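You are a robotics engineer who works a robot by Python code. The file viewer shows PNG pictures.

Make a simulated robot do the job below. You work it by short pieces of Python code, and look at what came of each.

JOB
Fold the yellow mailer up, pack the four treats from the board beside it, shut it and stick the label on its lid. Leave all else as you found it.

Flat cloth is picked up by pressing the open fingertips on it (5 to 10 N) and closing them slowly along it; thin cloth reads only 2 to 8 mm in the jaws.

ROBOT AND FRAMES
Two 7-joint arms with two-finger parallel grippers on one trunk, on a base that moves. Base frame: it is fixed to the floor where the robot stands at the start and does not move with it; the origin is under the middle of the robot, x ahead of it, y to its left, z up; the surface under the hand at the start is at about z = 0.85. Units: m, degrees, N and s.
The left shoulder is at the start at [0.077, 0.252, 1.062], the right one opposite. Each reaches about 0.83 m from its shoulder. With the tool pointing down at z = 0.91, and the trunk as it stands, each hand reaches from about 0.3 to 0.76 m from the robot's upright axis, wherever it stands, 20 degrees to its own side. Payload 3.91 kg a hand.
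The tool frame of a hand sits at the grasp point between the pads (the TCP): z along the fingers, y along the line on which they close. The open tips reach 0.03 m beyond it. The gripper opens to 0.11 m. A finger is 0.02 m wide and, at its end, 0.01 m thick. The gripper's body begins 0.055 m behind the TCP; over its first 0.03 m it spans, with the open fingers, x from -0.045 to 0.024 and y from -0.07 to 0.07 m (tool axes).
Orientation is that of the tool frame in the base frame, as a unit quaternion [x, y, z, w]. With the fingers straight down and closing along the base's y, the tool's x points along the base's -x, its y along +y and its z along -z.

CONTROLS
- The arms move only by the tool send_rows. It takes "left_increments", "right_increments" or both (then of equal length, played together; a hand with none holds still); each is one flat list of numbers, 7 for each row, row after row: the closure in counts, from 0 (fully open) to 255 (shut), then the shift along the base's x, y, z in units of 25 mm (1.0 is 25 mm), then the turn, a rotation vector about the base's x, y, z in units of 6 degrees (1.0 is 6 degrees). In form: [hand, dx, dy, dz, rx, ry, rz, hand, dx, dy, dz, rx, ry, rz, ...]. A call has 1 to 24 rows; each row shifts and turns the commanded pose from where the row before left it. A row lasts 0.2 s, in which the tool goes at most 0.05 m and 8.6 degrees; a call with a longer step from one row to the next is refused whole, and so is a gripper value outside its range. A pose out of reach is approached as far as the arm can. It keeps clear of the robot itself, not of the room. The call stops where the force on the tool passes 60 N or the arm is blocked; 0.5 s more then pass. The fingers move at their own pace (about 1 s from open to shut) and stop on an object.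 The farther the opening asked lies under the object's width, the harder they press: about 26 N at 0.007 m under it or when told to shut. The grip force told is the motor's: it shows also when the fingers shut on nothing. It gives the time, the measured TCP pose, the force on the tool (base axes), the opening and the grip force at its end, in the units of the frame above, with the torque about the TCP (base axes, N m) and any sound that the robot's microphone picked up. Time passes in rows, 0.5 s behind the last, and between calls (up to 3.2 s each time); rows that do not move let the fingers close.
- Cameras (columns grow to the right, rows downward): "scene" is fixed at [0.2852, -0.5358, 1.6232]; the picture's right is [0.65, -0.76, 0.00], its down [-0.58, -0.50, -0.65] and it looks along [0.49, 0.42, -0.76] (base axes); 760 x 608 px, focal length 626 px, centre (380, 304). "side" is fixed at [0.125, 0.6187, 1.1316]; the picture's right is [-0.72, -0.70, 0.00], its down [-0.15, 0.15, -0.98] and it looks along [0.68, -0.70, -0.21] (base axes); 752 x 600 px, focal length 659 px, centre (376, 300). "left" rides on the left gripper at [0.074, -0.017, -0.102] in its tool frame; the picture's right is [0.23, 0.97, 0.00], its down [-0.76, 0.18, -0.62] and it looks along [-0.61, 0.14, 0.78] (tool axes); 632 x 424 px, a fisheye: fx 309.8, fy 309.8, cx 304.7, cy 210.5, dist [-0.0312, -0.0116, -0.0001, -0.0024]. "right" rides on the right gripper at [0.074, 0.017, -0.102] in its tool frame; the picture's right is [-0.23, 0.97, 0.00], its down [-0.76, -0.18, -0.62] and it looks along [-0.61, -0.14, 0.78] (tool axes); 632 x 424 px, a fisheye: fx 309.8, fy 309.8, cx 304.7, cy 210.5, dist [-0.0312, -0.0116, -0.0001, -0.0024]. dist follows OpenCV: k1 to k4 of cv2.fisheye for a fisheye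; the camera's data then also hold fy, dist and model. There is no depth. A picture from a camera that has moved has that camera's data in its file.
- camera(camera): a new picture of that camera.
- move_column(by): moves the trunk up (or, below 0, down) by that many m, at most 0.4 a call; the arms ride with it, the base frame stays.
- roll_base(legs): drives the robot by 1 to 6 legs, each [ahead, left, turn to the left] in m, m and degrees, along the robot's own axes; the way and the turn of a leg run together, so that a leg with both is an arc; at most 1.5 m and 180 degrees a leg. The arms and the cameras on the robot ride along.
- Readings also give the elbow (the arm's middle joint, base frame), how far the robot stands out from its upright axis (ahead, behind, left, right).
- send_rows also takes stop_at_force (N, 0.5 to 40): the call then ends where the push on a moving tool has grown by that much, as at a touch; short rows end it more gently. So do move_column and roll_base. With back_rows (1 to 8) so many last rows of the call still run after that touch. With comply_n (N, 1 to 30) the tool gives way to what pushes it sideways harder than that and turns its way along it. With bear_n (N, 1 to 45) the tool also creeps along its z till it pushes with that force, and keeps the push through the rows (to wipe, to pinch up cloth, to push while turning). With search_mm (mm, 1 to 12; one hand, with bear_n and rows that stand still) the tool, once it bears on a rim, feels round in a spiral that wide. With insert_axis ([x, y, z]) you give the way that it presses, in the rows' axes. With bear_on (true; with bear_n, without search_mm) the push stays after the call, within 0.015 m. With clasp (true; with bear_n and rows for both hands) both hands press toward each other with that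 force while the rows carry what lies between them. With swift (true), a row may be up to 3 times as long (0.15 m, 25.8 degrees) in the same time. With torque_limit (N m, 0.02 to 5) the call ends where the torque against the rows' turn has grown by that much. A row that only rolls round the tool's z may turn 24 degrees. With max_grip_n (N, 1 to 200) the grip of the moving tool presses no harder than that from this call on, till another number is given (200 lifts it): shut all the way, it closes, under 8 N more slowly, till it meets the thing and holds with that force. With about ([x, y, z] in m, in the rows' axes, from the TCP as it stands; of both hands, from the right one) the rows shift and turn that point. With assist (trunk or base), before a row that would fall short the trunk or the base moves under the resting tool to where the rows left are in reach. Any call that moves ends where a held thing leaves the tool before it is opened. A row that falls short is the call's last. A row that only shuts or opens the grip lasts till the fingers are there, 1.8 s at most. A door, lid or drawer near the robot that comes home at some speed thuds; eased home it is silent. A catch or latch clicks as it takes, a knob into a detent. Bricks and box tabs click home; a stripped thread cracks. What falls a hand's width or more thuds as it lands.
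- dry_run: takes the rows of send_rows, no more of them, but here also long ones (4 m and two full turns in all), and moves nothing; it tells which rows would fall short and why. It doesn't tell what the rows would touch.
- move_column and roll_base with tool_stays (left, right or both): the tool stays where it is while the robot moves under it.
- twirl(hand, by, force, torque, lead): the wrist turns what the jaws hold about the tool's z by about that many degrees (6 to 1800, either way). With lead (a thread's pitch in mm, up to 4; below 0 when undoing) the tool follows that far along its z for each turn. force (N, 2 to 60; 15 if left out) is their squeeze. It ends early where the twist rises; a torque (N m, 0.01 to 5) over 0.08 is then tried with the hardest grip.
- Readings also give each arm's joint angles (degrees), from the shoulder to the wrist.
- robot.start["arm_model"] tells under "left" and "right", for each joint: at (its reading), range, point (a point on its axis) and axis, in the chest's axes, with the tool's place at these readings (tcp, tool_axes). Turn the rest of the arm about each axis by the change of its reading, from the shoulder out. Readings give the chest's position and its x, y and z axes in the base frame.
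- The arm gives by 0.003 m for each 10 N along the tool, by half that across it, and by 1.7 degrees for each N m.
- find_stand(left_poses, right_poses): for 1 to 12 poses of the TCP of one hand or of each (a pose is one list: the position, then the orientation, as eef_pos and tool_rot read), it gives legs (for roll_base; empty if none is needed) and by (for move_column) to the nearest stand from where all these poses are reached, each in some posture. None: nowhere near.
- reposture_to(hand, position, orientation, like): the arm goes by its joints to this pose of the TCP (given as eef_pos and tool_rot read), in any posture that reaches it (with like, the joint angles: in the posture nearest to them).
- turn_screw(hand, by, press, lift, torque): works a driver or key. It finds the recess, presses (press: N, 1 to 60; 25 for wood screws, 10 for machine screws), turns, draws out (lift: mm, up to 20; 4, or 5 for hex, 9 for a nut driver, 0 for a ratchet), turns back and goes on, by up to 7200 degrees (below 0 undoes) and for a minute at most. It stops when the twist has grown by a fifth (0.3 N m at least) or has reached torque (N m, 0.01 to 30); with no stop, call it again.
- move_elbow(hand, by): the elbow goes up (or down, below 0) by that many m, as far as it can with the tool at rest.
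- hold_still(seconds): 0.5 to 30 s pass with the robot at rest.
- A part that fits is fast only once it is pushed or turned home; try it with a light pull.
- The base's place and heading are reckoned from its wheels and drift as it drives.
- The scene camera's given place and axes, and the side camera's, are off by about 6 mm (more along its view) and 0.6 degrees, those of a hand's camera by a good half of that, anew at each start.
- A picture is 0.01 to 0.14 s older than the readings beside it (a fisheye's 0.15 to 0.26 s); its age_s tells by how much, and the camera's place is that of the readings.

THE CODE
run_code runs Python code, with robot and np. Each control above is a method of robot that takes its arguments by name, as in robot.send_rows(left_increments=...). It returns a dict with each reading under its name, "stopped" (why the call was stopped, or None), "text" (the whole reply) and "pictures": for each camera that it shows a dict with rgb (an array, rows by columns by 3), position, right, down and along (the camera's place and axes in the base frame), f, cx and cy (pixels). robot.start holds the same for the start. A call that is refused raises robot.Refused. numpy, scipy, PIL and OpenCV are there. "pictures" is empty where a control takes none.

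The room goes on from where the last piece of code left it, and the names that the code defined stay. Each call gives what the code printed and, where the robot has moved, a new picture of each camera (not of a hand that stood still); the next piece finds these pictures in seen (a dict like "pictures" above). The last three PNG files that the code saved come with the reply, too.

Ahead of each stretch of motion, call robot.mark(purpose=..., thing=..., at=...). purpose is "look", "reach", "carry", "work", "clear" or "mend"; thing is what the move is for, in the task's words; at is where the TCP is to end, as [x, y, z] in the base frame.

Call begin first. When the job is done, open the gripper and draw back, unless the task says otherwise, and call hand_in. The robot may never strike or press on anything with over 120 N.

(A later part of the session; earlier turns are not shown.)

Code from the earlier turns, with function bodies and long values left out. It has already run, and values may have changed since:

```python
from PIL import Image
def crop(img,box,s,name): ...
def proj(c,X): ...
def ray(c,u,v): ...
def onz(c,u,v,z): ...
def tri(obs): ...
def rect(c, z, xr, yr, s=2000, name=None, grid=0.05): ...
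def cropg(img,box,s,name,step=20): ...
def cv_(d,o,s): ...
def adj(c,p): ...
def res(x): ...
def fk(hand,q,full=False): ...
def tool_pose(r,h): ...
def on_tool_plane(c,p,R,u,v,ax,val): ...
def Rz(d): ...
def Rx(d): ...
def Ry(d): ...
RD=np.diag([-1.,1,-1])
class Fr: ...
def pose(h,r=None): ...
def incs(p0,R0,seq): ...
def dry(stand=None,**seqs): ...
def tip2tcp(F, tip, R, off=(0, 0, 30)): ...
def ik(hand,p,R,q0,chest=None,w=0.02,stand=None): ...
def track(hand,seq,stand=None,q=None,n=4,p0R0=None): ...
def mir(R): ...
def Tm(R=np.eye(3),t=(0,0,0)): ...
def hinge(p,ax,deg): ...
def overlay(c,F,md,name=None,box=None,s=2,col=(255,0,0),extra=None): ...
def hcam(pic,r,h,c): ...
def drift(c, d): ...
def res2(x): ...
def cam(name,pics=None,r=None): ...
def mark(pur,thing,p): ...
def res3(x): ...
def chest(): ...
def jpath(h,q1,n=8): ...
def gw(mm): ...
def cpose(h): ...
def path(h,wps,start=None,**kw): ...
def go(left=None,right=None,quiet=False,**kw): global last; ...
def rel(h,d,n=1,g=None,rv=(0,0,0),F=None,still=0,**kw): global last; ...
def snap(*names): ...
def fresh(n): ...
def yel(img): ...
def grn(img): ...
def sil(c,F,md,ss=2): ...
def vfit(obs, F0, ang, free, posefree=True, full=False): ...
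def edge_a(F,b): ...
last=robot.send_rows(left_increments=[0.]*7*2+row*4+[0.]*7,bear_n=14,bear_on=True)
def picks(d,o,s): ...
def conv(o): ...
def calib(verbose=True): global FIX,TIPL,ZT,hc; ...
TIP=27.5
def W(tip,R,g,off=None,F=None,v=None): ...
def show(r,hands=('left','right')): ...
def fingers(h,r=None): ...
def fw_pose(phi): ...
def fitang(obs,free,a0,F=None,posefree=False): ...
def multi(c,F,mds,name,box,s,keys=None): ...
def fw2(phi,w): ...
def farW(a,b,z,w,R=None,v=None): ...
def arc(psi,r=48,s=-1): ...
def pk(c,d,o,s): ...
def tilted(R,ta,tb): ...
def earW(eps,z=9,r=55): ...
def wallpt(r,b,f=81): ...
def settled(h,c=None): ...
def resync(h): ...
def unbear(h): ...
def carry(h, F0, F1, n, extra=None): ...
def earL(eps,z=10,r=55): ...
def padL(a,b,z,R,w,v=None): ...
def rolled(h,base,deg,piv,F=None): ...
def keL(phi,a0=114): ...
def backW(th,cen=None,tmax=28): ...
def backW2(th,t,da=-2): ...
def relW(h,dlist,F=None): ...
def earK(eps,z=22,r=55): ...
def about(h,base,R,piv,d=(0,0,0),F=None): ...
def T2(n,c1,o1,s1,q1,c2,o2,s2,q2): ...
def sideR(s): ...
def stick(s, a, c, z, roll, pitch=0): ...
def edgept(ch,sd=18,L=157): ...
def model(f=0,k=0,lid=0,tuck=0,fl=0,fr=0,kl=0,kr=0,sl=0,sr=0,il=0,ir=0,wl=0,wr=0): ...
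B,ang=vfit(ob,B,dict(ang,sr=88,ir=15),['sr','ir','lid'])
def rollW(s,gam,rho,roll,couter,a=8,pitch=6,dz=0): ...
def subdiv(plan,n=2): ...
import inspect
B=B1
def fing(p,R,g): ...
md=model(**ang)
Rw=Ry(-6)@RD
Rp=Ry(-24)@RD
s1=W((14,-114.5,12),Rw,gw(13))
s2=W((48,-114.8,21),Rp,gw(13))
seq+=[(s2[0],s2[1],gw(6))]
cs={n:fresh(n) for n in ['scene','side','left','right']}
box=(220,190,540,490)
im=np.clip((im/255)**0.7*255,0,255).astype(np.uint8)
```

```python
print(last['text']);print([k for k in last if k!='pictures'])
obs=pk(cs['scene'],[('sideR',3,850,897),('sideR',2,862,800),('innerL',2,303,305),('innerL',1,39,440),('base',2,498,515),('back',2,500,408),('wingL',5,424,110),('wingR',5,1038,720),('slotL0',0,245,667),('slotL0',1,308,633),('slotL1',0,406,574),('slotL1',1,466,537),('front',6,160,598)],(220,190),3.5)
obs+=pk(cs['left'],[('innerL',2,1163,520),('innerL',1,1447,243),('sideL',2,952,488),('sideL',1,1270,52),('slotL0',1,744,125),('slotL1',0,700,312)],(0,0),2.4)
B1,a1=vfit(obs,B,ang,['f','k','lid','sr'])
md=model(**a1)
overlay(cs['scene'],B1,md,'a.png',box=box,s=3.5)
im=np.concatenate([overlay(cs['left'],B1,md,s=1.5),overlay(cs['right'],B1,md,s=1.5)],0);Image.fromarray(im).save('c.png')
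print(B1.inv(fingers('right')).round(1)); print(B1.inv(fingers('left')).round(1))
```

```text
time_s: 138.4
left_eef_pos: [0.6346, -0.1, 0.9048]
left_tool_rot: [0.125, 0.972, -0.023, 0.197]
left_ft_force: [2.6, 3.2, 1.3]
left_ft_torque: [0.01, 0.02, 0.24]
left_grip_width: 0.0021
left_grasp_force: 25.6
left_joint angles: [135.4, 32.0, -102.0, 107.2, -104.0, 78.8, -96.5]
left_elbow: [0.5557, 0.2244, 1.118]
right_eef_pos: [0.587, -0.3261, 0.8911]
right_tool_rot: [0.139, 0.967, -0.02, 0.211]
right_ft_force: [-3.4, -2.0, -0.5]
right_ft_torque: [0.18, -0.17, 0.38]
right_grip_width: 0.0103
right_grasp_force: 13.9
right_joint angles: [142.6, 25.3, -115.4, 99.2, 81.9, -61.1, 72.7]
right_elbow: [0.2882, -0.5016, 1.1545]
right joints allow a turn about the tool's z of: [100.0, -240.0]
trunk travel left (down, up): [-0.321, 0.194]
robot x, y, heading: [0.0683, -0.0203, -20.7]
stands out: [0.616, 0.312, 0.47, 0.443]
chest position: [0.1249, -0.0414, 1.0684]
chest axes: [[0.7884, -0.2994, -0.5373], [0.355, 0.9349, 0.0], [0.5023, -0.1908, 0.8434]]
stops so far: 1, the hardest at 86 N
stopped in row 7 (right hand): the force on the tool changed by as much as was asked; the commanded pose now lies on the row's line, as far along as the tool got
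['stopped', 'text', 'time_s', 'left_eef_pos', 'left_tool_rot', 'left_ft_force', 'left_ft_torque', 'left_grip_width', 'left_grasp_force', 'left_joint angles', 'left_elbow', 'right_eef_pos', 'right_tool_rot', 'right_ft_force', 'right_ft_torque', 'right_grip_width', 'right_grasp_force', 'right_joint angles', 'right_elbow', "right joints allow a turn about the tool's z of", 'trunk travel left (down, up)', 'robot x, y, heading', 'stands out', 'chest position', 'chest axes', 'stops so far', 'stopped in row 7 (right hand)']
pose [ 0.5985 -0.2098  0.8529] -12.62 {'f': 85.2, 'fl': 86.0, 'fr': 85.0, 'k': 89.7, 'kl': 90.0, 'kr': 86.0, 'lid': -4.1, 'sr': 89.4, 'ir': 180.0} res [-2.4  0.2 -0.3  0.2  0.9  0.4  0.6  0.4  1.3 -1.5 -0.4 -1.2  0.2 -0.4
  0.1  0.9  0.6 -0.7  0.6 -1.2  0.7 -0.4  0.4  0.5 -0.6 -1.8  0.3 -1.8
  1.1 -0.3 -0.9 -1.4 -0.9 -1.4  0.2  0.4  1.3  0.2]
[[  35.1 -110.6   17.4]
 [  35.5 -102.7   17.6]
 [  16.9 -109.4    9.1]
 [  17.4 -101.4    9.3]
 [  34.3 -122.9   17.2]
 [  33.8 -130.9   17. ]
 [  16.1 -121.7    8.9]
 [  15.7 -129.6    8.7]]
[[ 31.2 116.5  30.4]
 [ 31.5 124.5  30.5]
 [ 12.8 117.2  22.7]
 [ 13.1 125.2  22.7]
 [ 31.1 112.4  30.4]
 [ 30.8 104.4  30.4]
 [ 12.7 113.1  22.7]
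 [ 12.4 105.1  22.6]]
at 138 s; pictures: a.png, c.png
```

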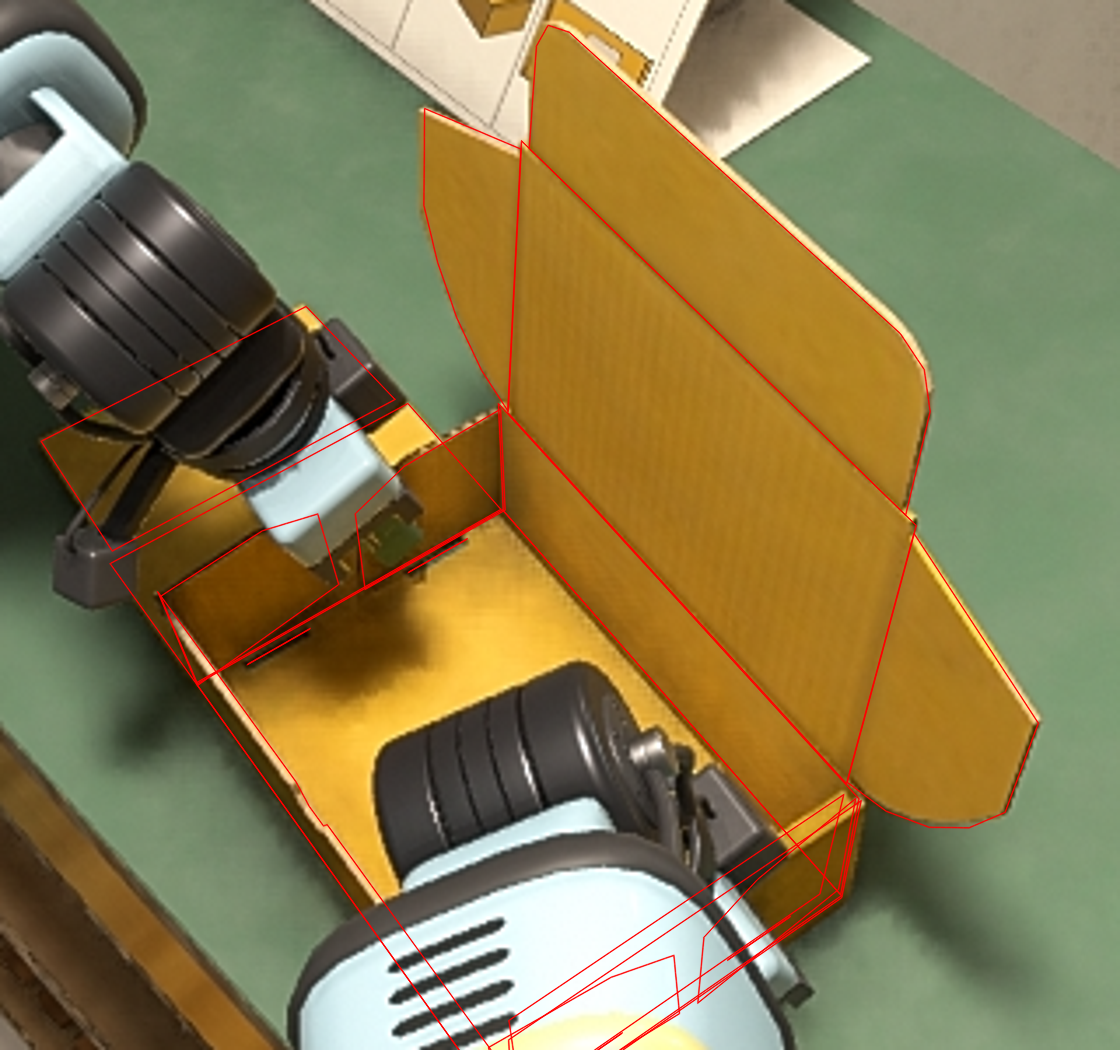

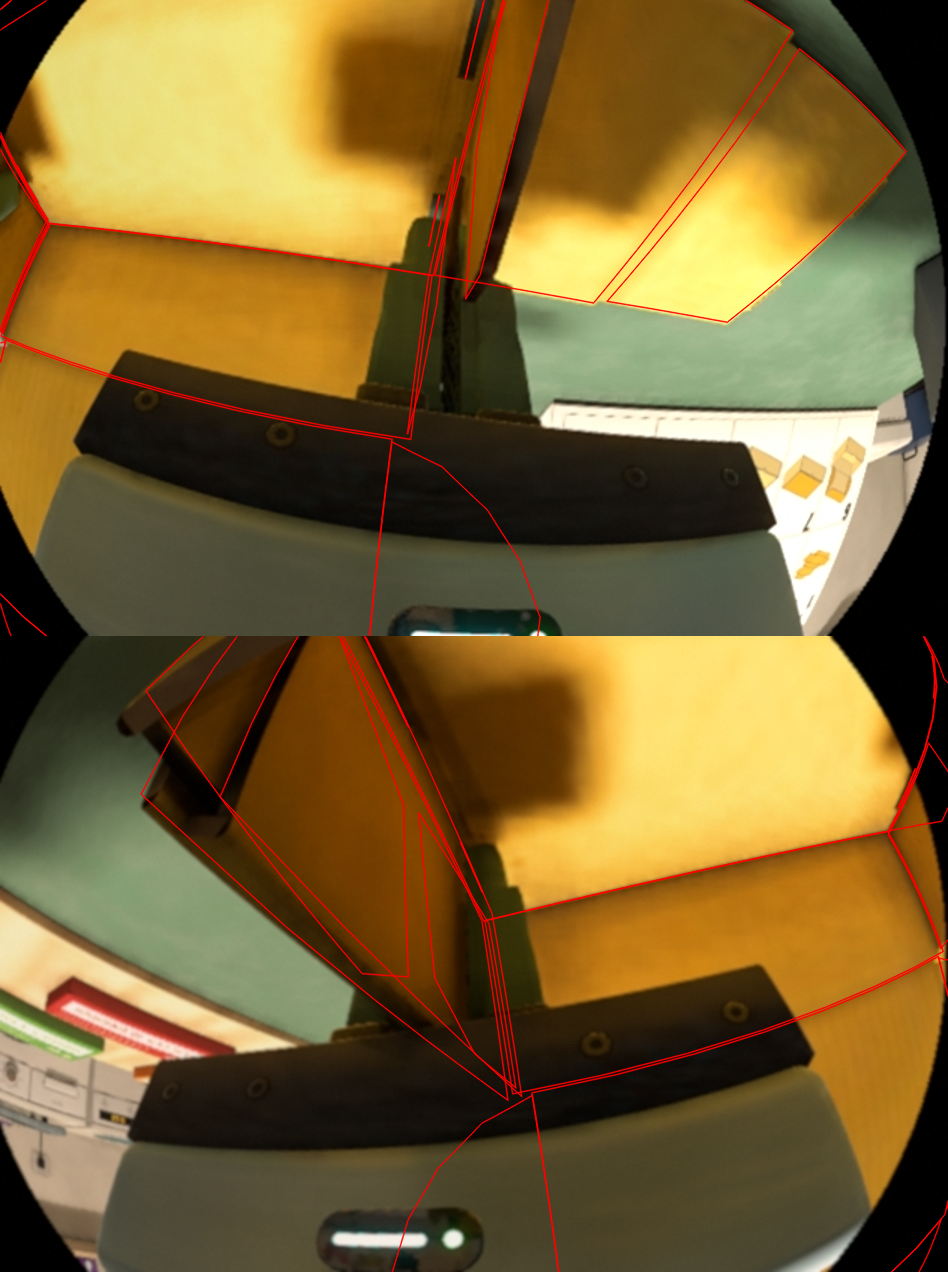

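```python
B=B1;ang.update(a1)
ims=[robot.camera(camera='left')['pictures']['left']['rgb'].astype(float) for _ in range(4)]
im=np.mean(ims,0)[60:220,0:100];im=np.clip((im/255)**0.7*255,0,255).astype(np.uint8)
Image.fromarray(im).resize((700,1120),Image.BICUBIC).save('c.png')
ims=[robot.camera(camera='right')['pictures']['right']['rgb'].astype(float) for _ in range(4)]
im=np.mean(ims,0)[0:160,210:350];im=np.clip((im/255)**0.5*255*1.2,0,255).astype(np.uint8)
Image.fromarray(im).resize((980,1120),Image.BICUBIC).save('b.png')
crop(cs['scene']['rgb'],(420,395,490,475),12,'a.png')
```

```text
at 138 s; pictures: c.png, b.png, a.png
```

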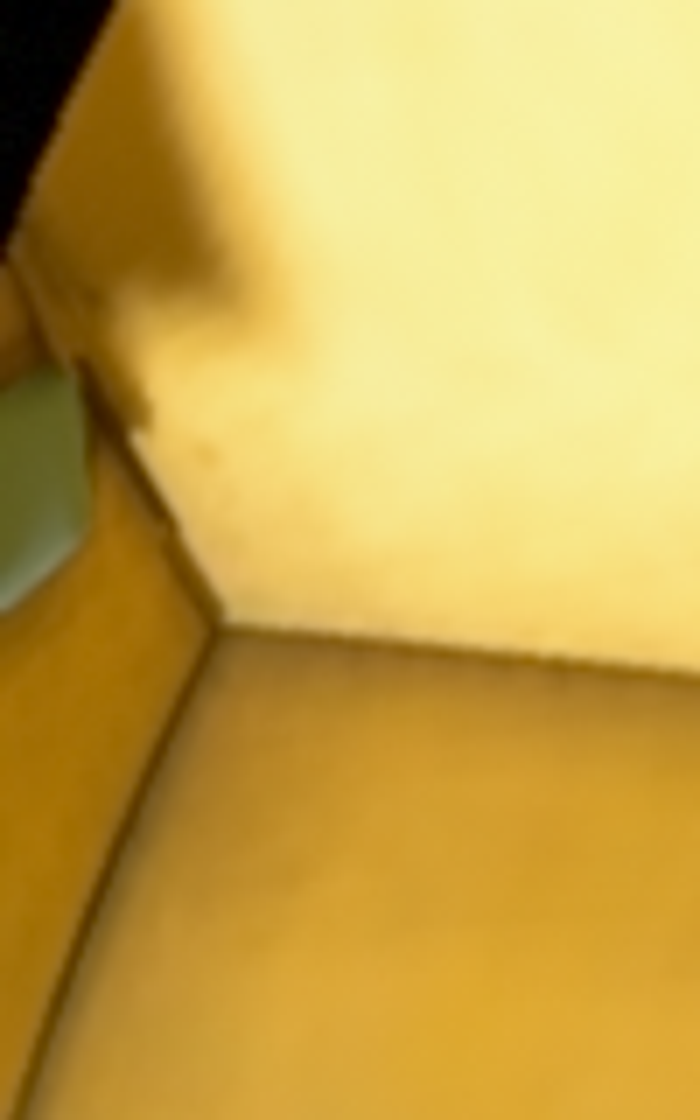

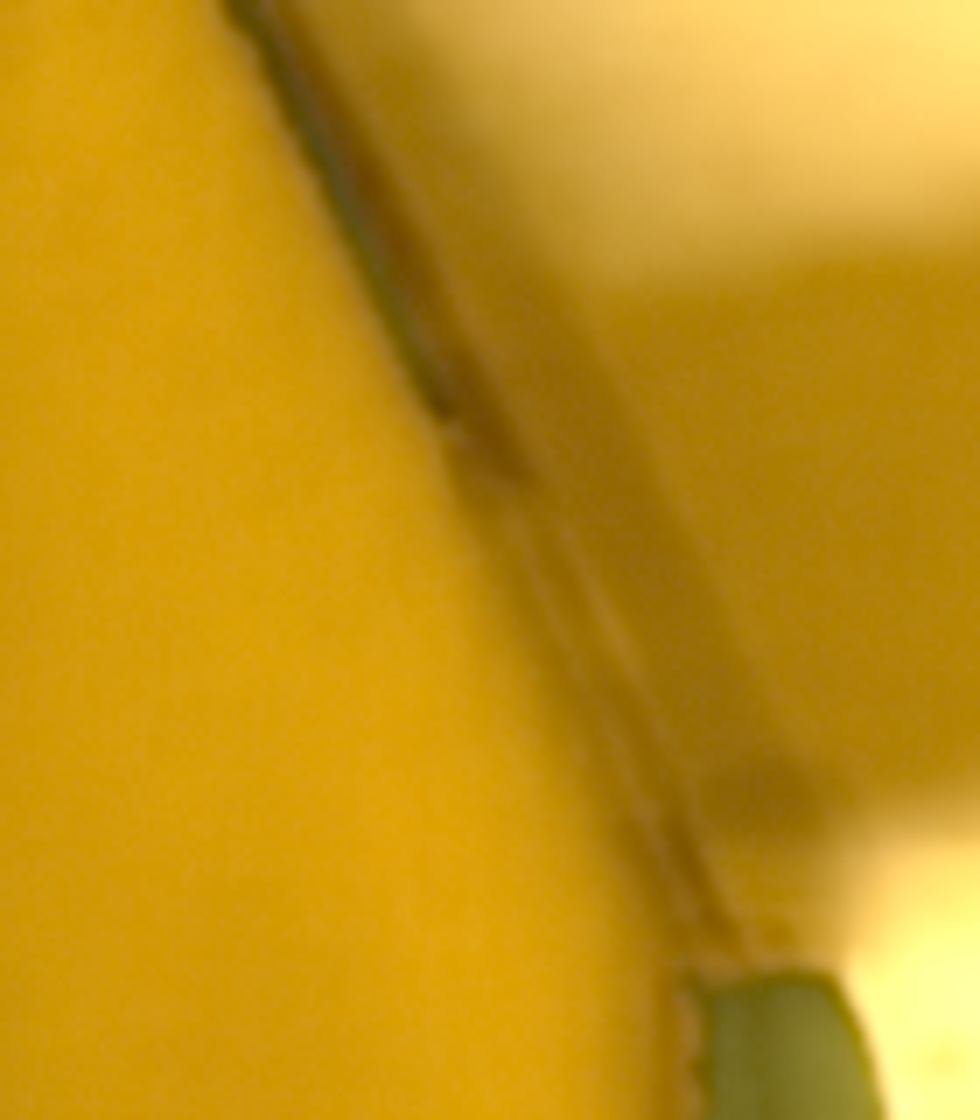

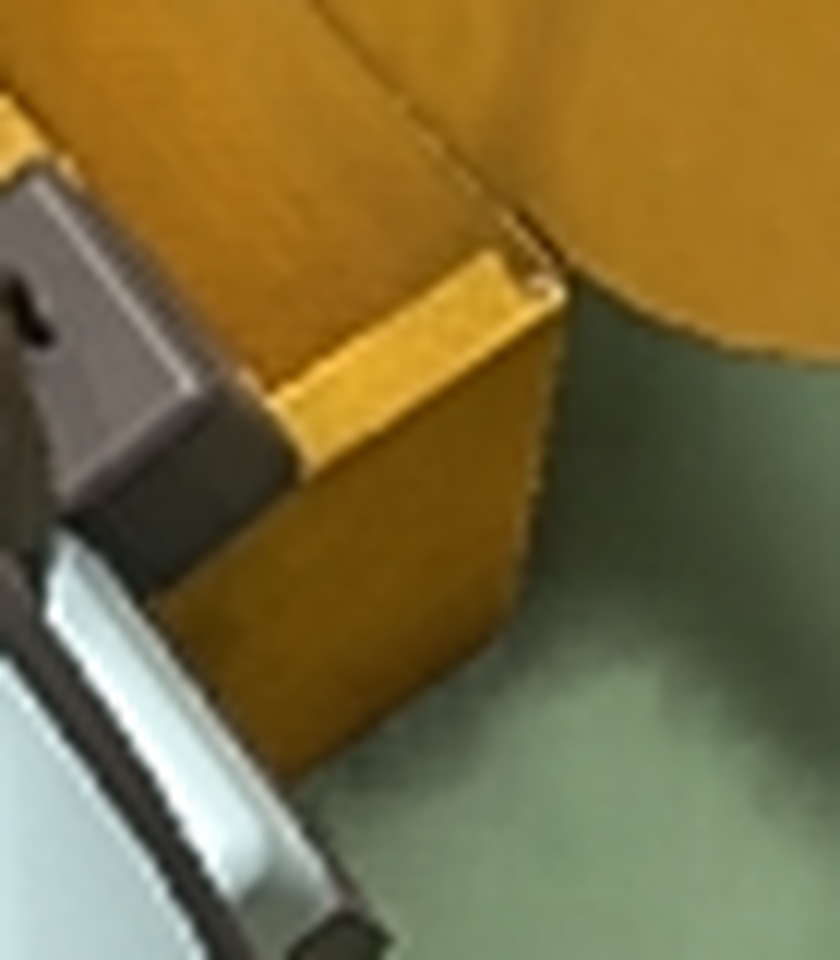

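```python
p,R=settled('right');t=B.inv(p+R[:,2]*TIP/1000);print(t,B.R.T@R)
s1=W((t[0],-115.6,t[2]-1),Rp,gw(14))
mark('work','yellow mailer: press right inner wall top down',s1[0])
go(right=[s1,s1])
im=fresh('right')['rgb'][0:160,210:350];im=np.clip((im/255)**0.5*255*1.2,0,255).astype(np.uint8)
Image.fromarray(im).resize((980,1120),Image.BICUBIC).save('b.png')
print([l for l in last['text'].split('\n') if 'click' in l or 'sound' in l or 'hear' in l])
```

```text
[  27.90154684 -116.02987552   13.13627562] [[-0.90875986  0.06226694  0.41264796]
 [ 0.06438534  0.99788645 -0.00878359]
 [-0.41232274  0.0185863  -0.91084824]]
t 139.1 stopped None
left tcp [ 10.9 114.9  51.8] tip [ 21.6 114.6  26.5] z [ 0.39 -0.01 -0.92] F [0.4 2.8 2. ] T [-0.03  0.01  0.25] w 0.0021 g 26.3 q [ 135   32 -102  107 -104   79  -96] el [0.56 0.22 1.12]
right tcp [  18.2 -116.3   38.6] tip [  29.4 -116.9   13.5] z [ 0.41 -0.02 -0.91] F [-1.5 -5.3  2.1] T [ 0.25 -0.07  0.16] w 0.0138 g 3.7 q [ 142   24 -115   98   82  -62   69] el [ 0.29 -0.49  1.15]
  > stops so far: 1, the hardest at 86 N
[]
at 139 s; pictures: scene, right, side, b.png
```

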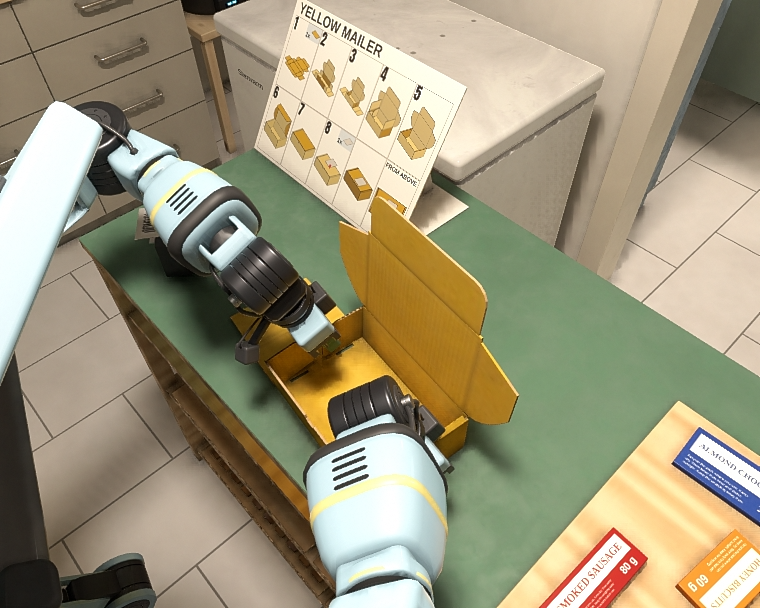

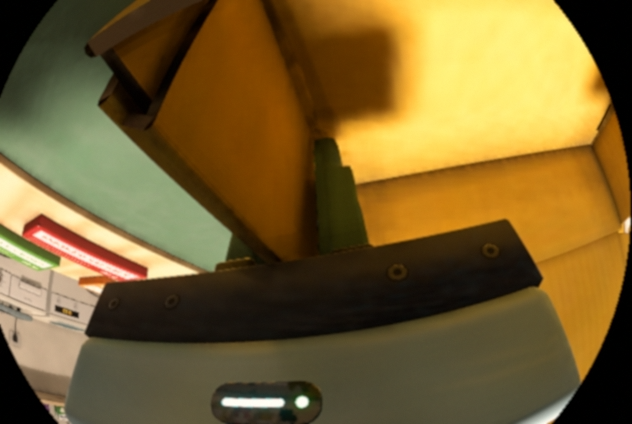

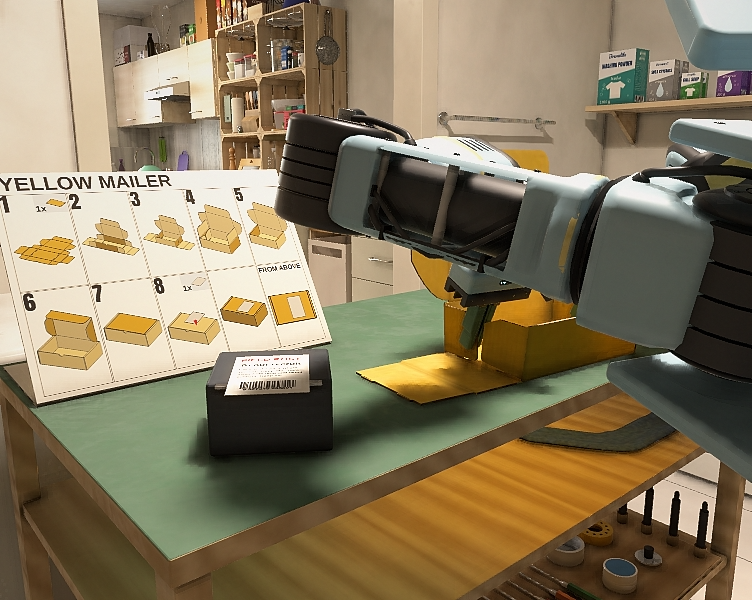

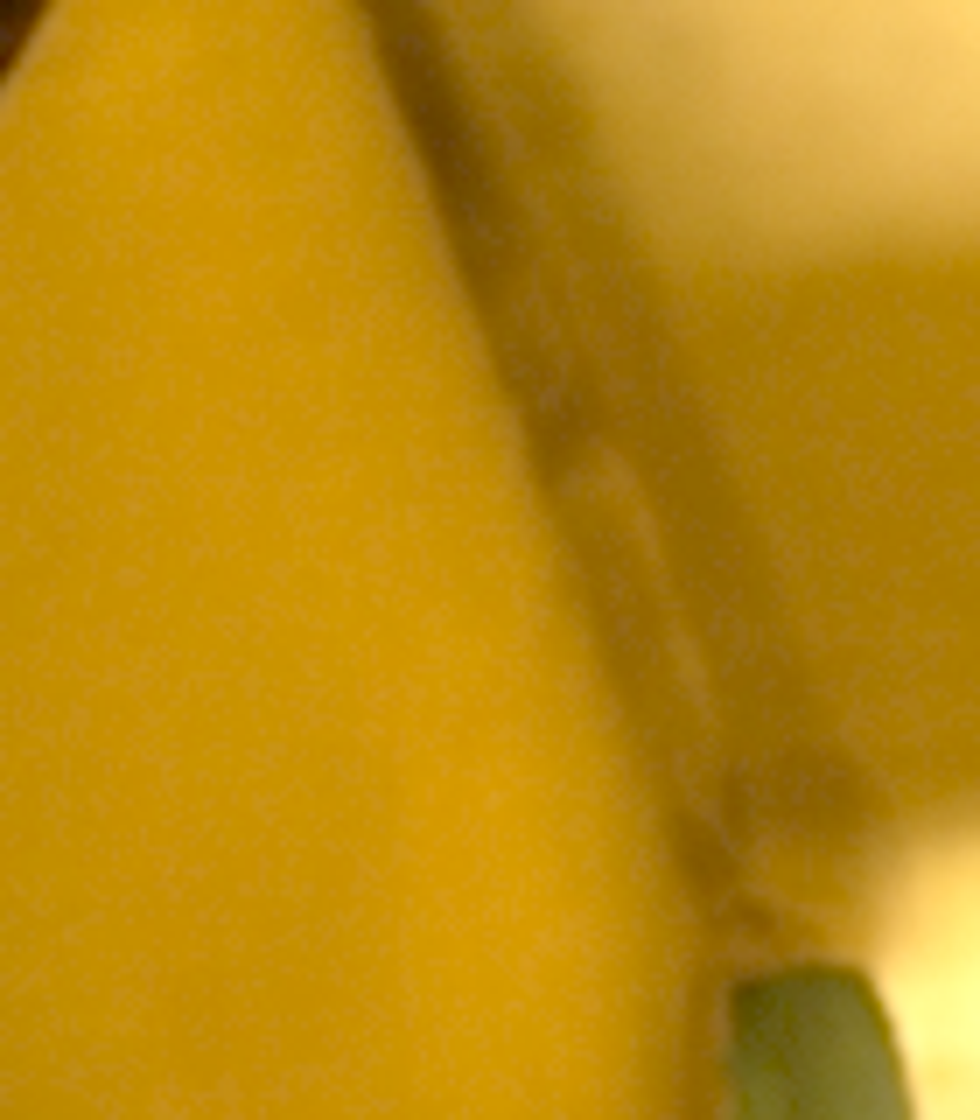

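```python
s1=W((t[0]+1,-116.4,t[2]-0.5),Rp,gw(6.5))
go(right=[s1,s1],quiet=True);print(last['right_grip_width'],last['right_grasp_force'])
rel('right',(0,0,-18),n=5,still=2)
print(last['text'])
im=fresh('right')['rgb'][0:160,210:350];im=np.clip((im/255)**0.5*255*1.2,0,255).astype(np.uint8)
Image.fromarray(im).resize((700,800),Image.BICUBIC).save('b.png')
im=fresh('left')['rgb'][60:220,0:100];im=np.clip((im/255)**0.7*255,0,255).astype(np.uint8)
Image.fromarray(im).resize((700,1120),Image.BICUBIC).save('c.png')
```

```text
0.0091 15.5
t 141.1 stopped None
right tcp [  18.3 -114.4   36.3] tip [  29.6 -114.5   11.2] z [ 0.41 -0.   -0.91] F [-3.7 -7.4 29. ] T [0.46 0.38 0.53] w 0.0091 g 15.5 q [ 142   25 -115   98   82  -61   68] el [ 0.29 -0.5   1.15]
  > stops so far: 1, the hardest at 86 N
time_s: 141.1
left_eef_pos: [0.6356, -0.0983, 0.9043]
left_tool_rot: [0.124, 0.972, -0.023, 0.198]
left_ft_force: [6.7, 2.9, -1.4]
left_mean force: [6.49, 3.11, -1.21]
left_ft_torque: [-0.05, 0.02, 0.29]
left_grip_width: 0.0021
left_grasp_force: 26.3
left_joint angles: [135.2, 32.0, -102.1, 107.1, -104.2, 78.8, -96.5]
left_elbow: [0.5557, 0.2244, 1.118]
right_eef_pos: [0.5913, -0.3255, 0.8892]
right_tool_rot: [0.112, 0.971, -0.024, 0.209]
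right_ft_force: [-5.2, -6.4, 29.0]
right_mean force: [-5.6, -6.28, 29.07]
right_ft_torque: [0.53, 0.27, 0.53]
right_grip_width: 0.0091
right_grasp_force: 15.5
right_joint angles: [141.7, 25.1, -114.9, 98.0, 82.0, -61.1, 68.5]
right_elbow: [0.2889, -0.4991, 1.1473]
right joints allow a turn about the tool's z of: [100.0, -240.0]
trunk travel left (down, up): [-0.321, 0.194]
robot x, y, heading: [0.0684, -0.0204, -20.7]
stands out: [0.619, 0.313, 0.47, 0.442]
chest position: [0.1243, -0.0421, 1.0686]
chest axes: [[0.7892, -0.2999, -0.536], [0.3552, 0.9348, 0.0], [0.501, -0.1903, 0.8442]]
stops so far: 1, the hardest at 86 N
at 141 s; pictures: scene, right, side, b.png, c.png
```

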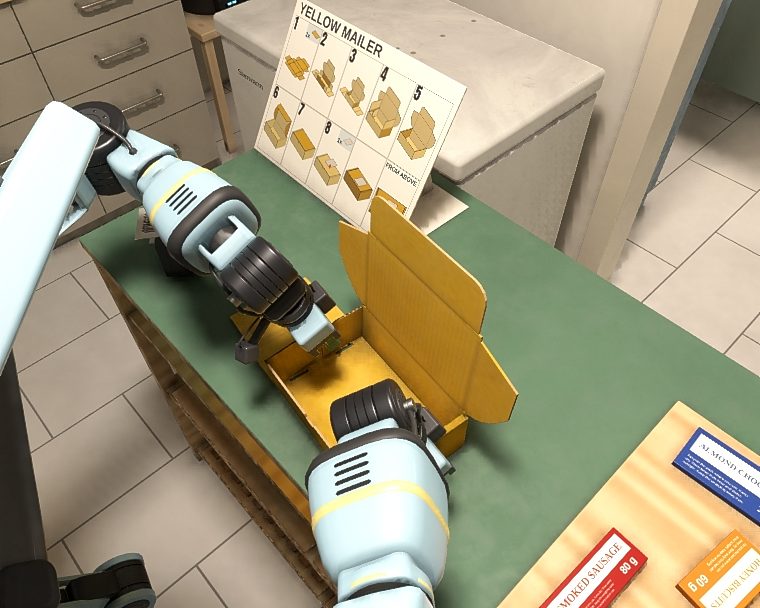

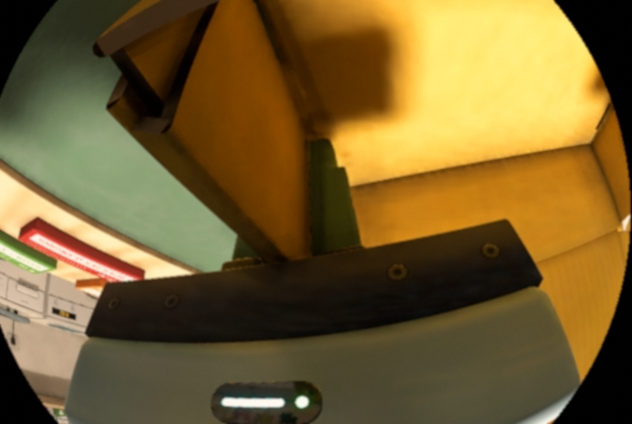

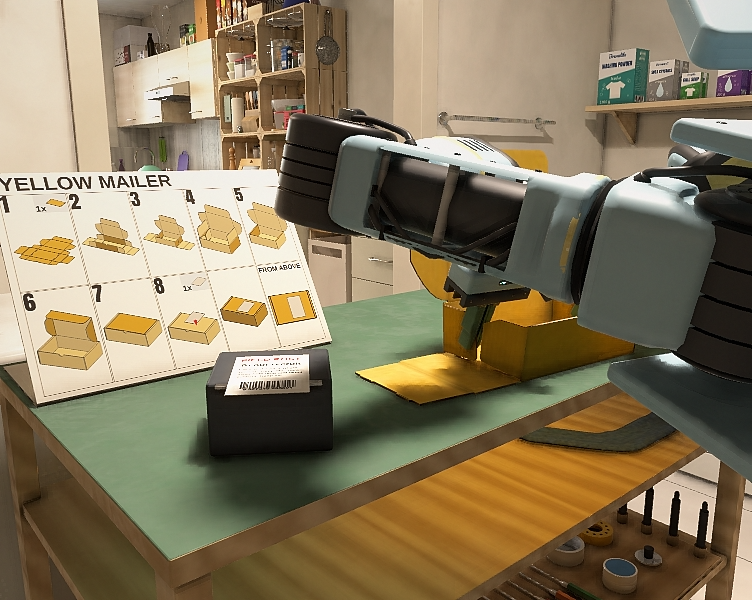

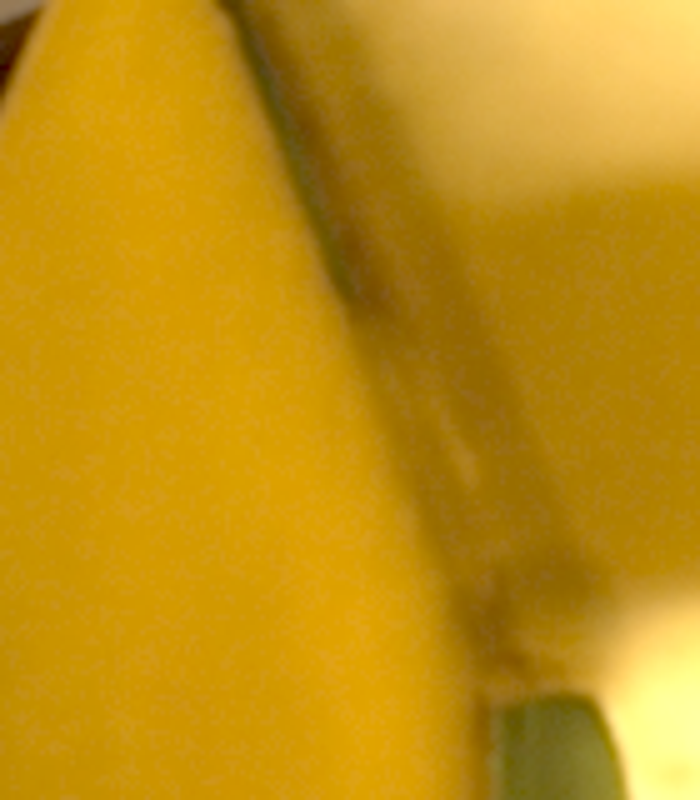

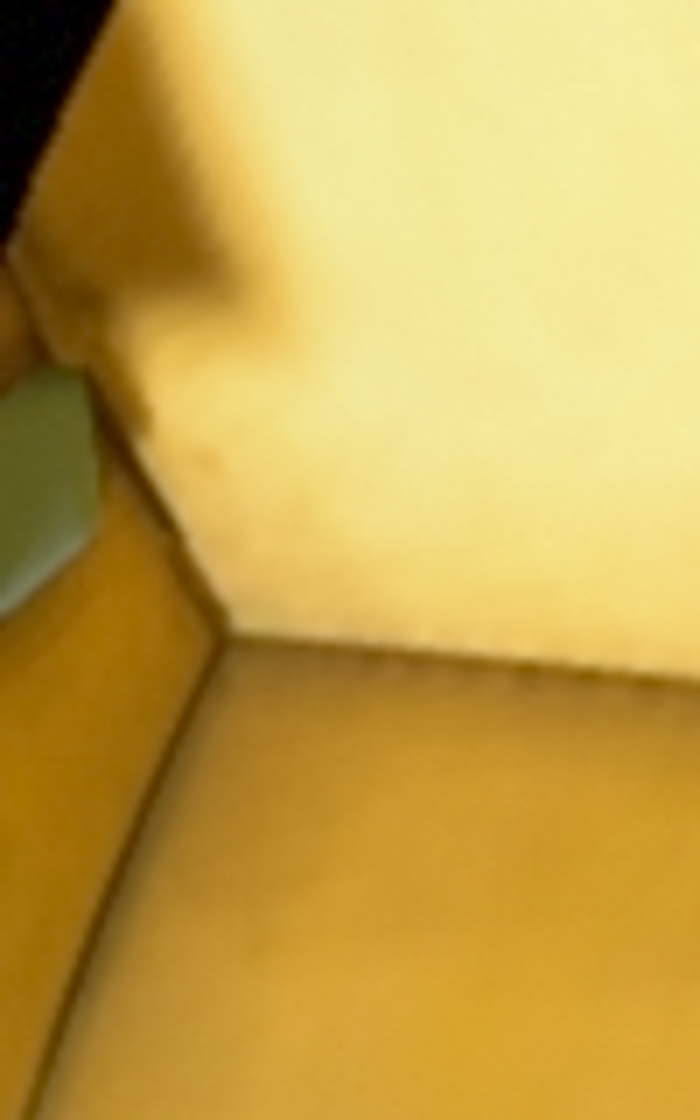

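```python
cr=fresh('right')
ims=[robot.camera(camera='right')['pictures']['right']['rgb'].astype(float) for _ in range(4)]
im=np.mean(ims,0);im=np.clip((im/255)**0.55*255*1.2,0,255).astype(np.uint8)
cropg(im,(80,0,240,160),7,'a.png',step=20)
crop(im,(200,200,400,300),6,'b.png')
print(B.inv(cr['position']))
p,R=settled('right');print(B.inv(p))
for uv in [(290,259),(250,257),(330,246)]:
    o,d=cr['position'],None
    r_=ray(cr,*uv) if len(inspect.signature(ray).parameters)==3 else ray(cr,uv)
    print(r_)
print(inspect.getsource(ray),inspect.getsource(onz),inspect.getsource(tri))
```

```text
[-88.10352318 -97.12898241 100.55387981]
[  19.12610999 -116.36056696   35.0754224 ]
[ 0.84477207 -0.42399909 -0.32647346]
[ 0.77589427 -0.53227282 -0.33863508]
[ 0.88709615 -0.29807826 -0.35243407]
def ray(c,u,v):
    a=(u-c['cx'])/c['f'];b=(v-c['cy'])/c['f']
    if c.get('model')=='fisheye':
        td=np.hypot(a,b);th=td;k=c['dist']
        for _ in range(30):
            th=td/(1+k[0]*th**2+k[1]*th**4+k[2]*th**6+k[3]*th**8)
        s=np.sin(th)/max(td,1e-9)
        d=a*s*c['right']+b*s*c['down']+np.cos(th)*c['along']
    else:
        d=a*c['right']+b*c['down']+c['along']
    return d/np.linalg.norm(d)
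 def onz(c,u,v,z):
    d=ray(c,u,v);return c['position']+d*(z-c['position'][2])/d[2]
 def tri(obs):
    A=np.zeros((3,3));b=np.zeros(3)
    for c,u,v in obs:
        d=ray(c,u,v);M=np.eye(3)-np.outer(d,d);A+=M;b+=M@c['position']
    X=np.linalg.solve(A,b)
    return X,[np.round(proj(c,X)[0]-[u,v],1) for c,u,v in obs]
at 141 s; pictures: a.png, b.png
```

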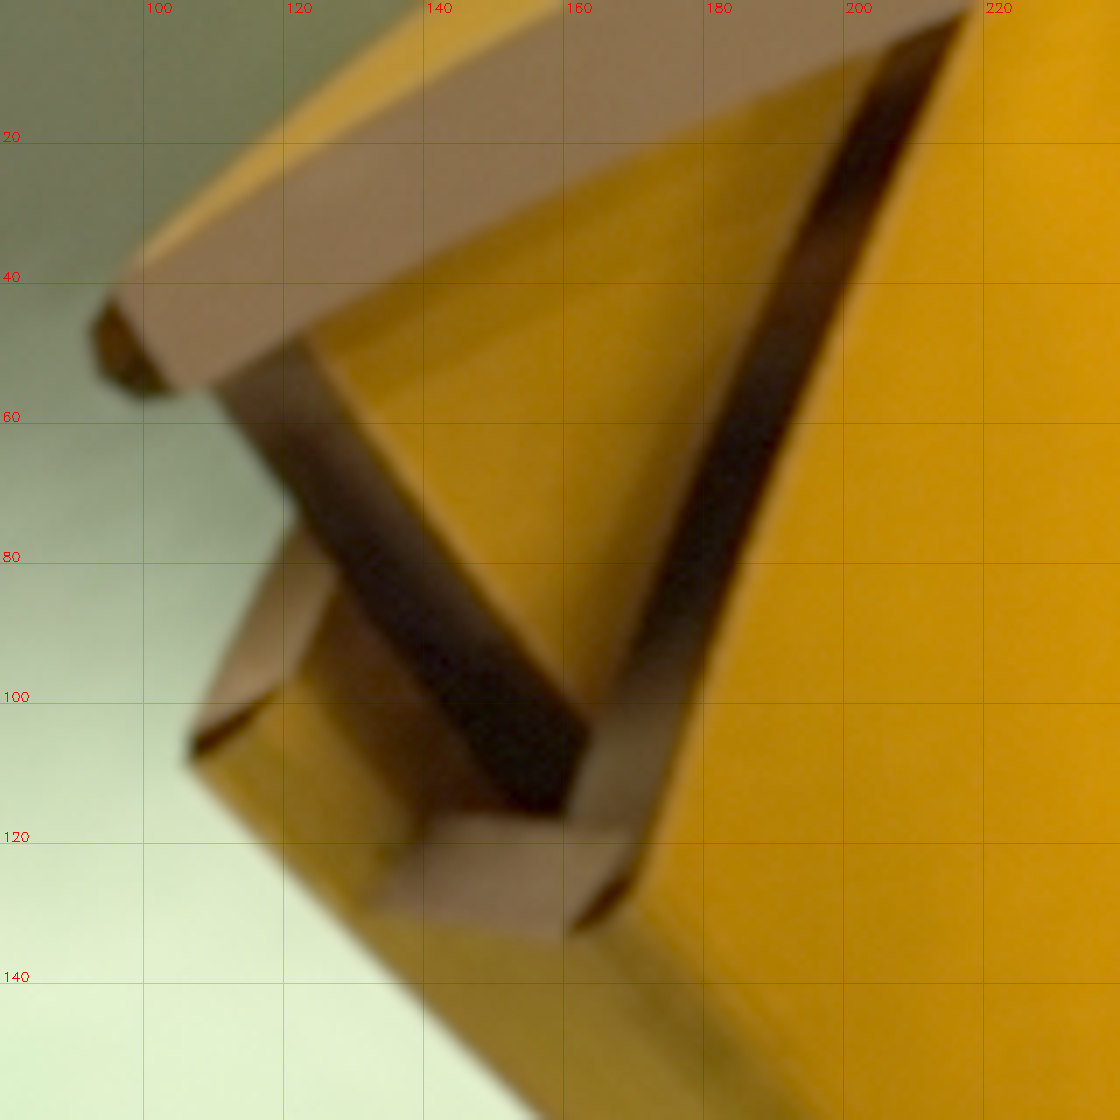

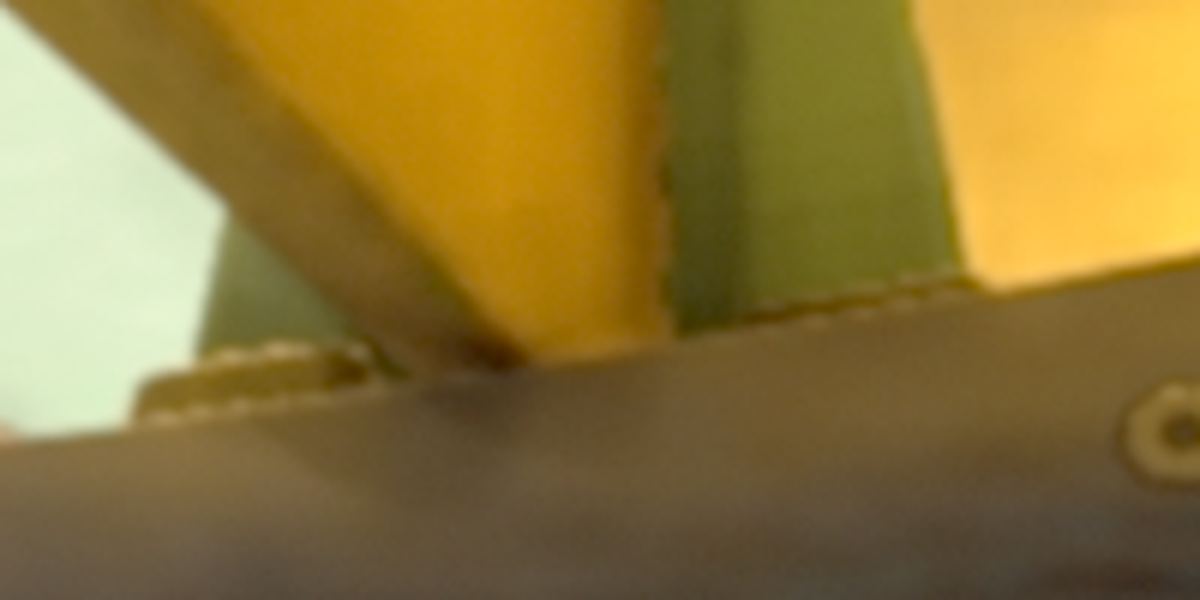

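```python
def ona(c,u,v,a,F=None):
    F=F or B;d=F.R.T@ray(c,u,v);o=F.inv(c['position']);return o+d*(a-o[0])/d[0]
def px(u,v,o=(80,0),s=7): return o[0]+u/s-.5,o[1]+v/s-.5
for a_ in(-74,-72):
  print(a_)
  for n,uv in dict(sp_bo=(430,815),sp_bi=(640,835),sp_ti=(570,935),sp_to=(365,910),in_o=(565,815),in_i=(640,870),in_low_o=(890,50),in_low_i=(968,10)).items(): print(n,ona(cr,*px(*uv),a_).round(1))
for n,uv in dict(ow_to=(195,735),ow_ti=(290,685),ow_lo=(298,515),ow_li=(340,570)).items(): print(n,ona(cr,*px(*uv),-78).round(1))
for uv in [(290,259),(250,265),(330,253)]:
    d=R.T@ray(cr,*uv);o=R.T@(cr['position']-p)*1000;print('palm',(o+d*(24-o[0])/d[0]).round(1),(o+d*(-55-o[2])/d[2]).round(1))
print(B.R.T@R)
```

```text
-74
sp_bo [ -74.  -113.9   80.1]
sp_bi [ -74.  -109.9   82.3]
sp_ti [ -74.  -110.6   83.6]
sp_to [ -74.  -114.6   81.5]
in_o [ -74.  -111.3   81.3]
in_i [ -74.  -109.8   82.9]
in_low_o [ -74.  -110.2   58.8]
in_low_i [ -74.  -108.6   58.1]
-72
sp_bo [ -72.  -116.3   77.2]
sp_bi [ -72.  -111.7   79.7]
sp_ti [ -72.  -112.6   81.2]
sp_to [ -72.  -117.1   78.8]
in_o [ -72.  -113.3   78.6]
in_i [ -72.  -111.6   80.4]
in_low_o [ -72.  -112.1   52.9]
in_low_i [ -72.  -110.2   52.1]
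ow_to [ -78.  -114.2   82.1]
ow_ti [ -78.  -112.6   82.1]
ow_lo [ -78.  -114.4   77.6]
ow_li [ -78.  -112.7   79.9]
palm [ 24.    3.3 -58.6] [ 20.3   2.2 -55. ]
palm [ 24.   -5.9 -58.6] [ 20.3  -7.8 -55. ]
palm [ 24.   12.1 -58.7] [ 20.1  11.6 -55. ]
[[-0.9124002   0.01276174  0.40910026]
 [ 0.01210281  0.99991794 -0.00419967]
 [-0.40912028  0.00111948 -0.91247978]]
at 141 s; pictures: none, as the robot has not moved
```

```python
rel('right',(0,0,-8),n=3,still=3,max_grip_n=10)
def spine(name='a.png',h='right',box=(80,0,240,160)):
    im=np.mean([robot.camera(camera=h)['pictures'][h]['rgb'].astype(float) for _ in range(3)],0);im=np.clip((im/255)**0.55*255*1.2,0,255).astype(np.uint8)
    crop(im,box,5,name);return im
im=spine();crop(im,(210,0,350,160),5,'b.png')
```

```text
t 142.4 stopped None
right tcp [  18.  -114.6   32.5] tip [  29.  -114.8    7.3] z [ 0.4  -0.01 -0.92] F [-2.6 -6.5 38.1] T [0.35 1.01 0.28] w 0.0097 g 10.6 q [ 141   25 -115   97   83  -61   68] el [ 0.29 -0.5   1.15]
  > stops so far: 1, the hardest at 86 N
at 143 s; pictures: scene, right, side, a.png, b.png
```

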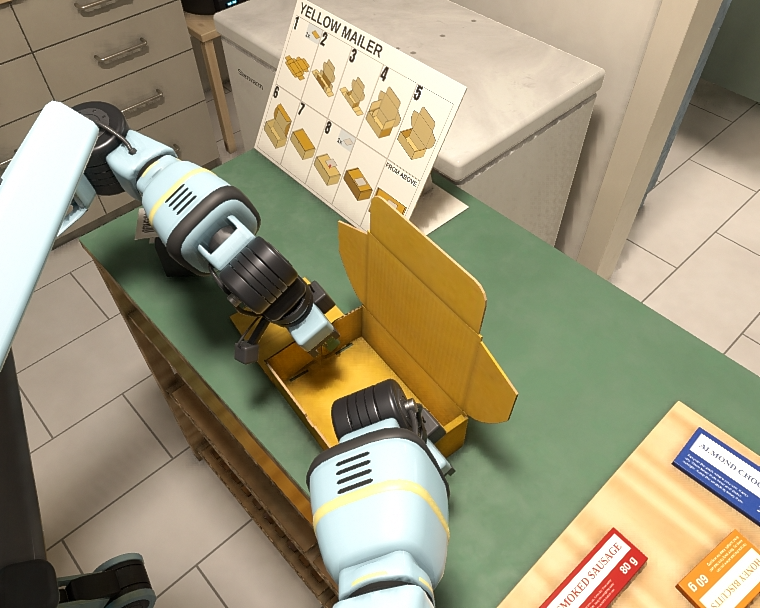

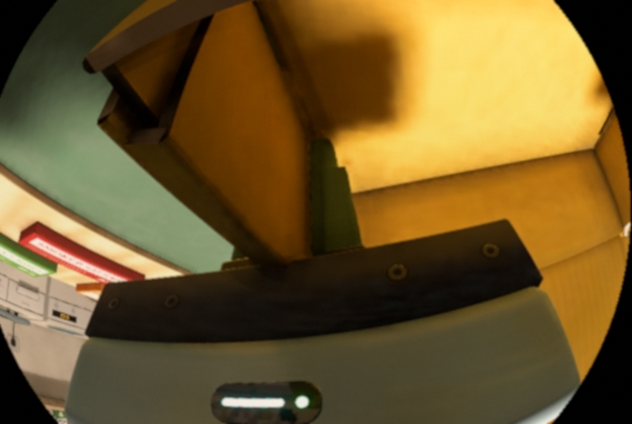

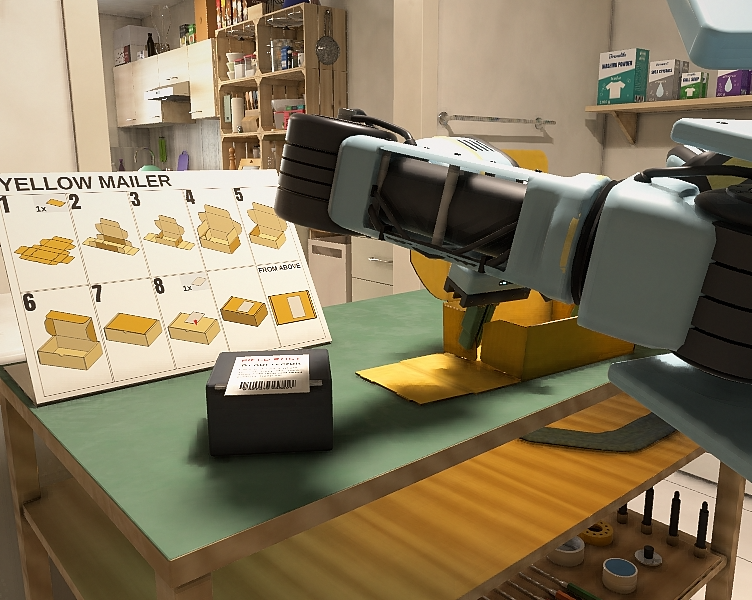

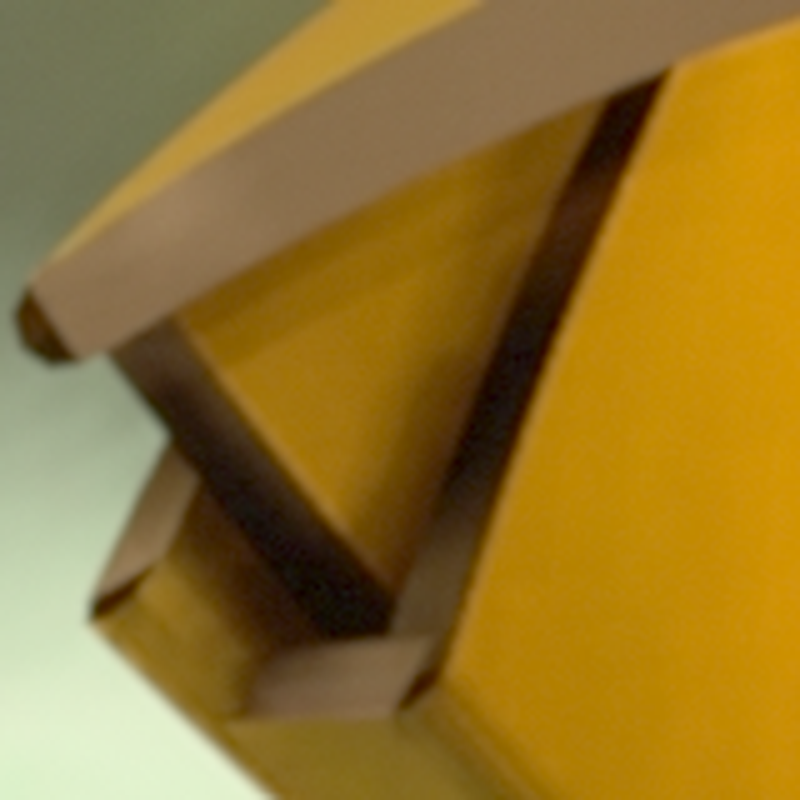

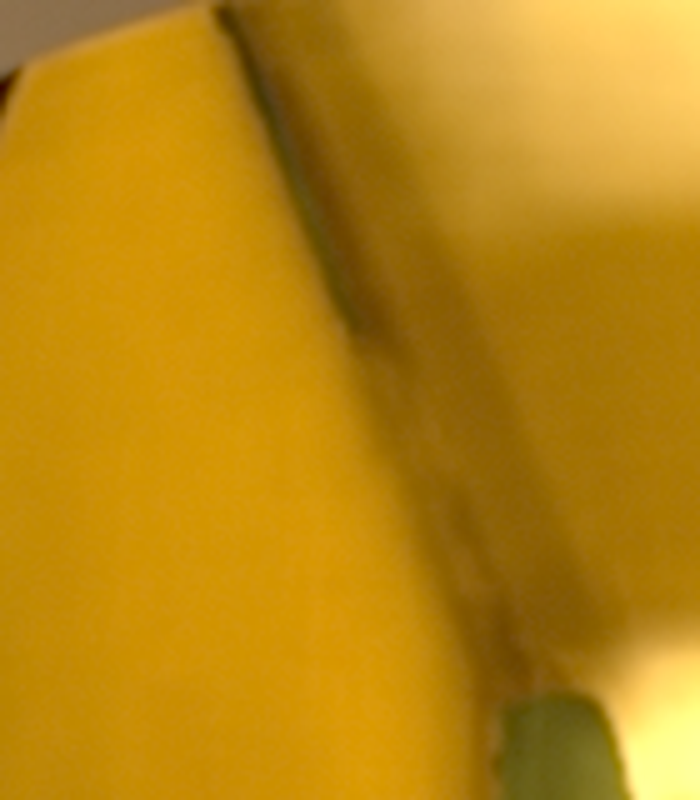

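```python
cr=fresh('right')
def tilt(c,pts,o=(80,0),s=5):
    P_=[ona(c,*px(*uv,o=o,s=s),-71) for uv in pts]
    for i in range(0,len(P_),2):
        d=P_[i+1]-P_[i];print(P_[i].round(1),P_[i+1].round(1),np.degrees(np.arctan2(d[2],abs(d[1]))).round(1))
tilt(cr,[(280,648),(435,636),(235,718),(395,713)])
print(B.inv(settled('right')[0]),B.inv(fingers('right')).round(1))
print(last['text'][-200:])
im=fresh('left')['rgb'][60:220,0:100];im=np.clip((im/255)**0.7*255,0,255).astype(np.uint8)
Image.fromarray(im).resize((700,1120),Image.BICUBIC).save('c.png')
im=spine('b.png',box=(200,200,400,300))
```

```text
[ -71.  -115.6   76.4] [ -71. -111.   78.] 19.4
[ -71.  -116.4   78.1] [ -71.  -111.6   79.8] 19.6
[  18.87569122 -115.21933479   31.42264187] [[  38.2 -109.1   11.3]
 [  38.3 -101.1   11.2]
 [  19.9 -108.9    3.3]
 [  20.  -100.9    3.2]
 [  38.1 -120.8   11.3]
 [  38.  -128.8   11.4]
 [  19.8 -120.6    3.3]
 [  19.7 -128.6    3.4]]
[0.619, 0.314, 0.471, 0.441]
chest position: [0.1239, -0.0417, 1.0686]
chest axes: [[0.7894, -0.3001, -0.5356], [0.3551, 0.9348, -0.0003], [0.5007, -0.19, 0.8445]]
stops so far: 1, the hardest at 86 N
at 144 s; pictures: c.png, b.png
```

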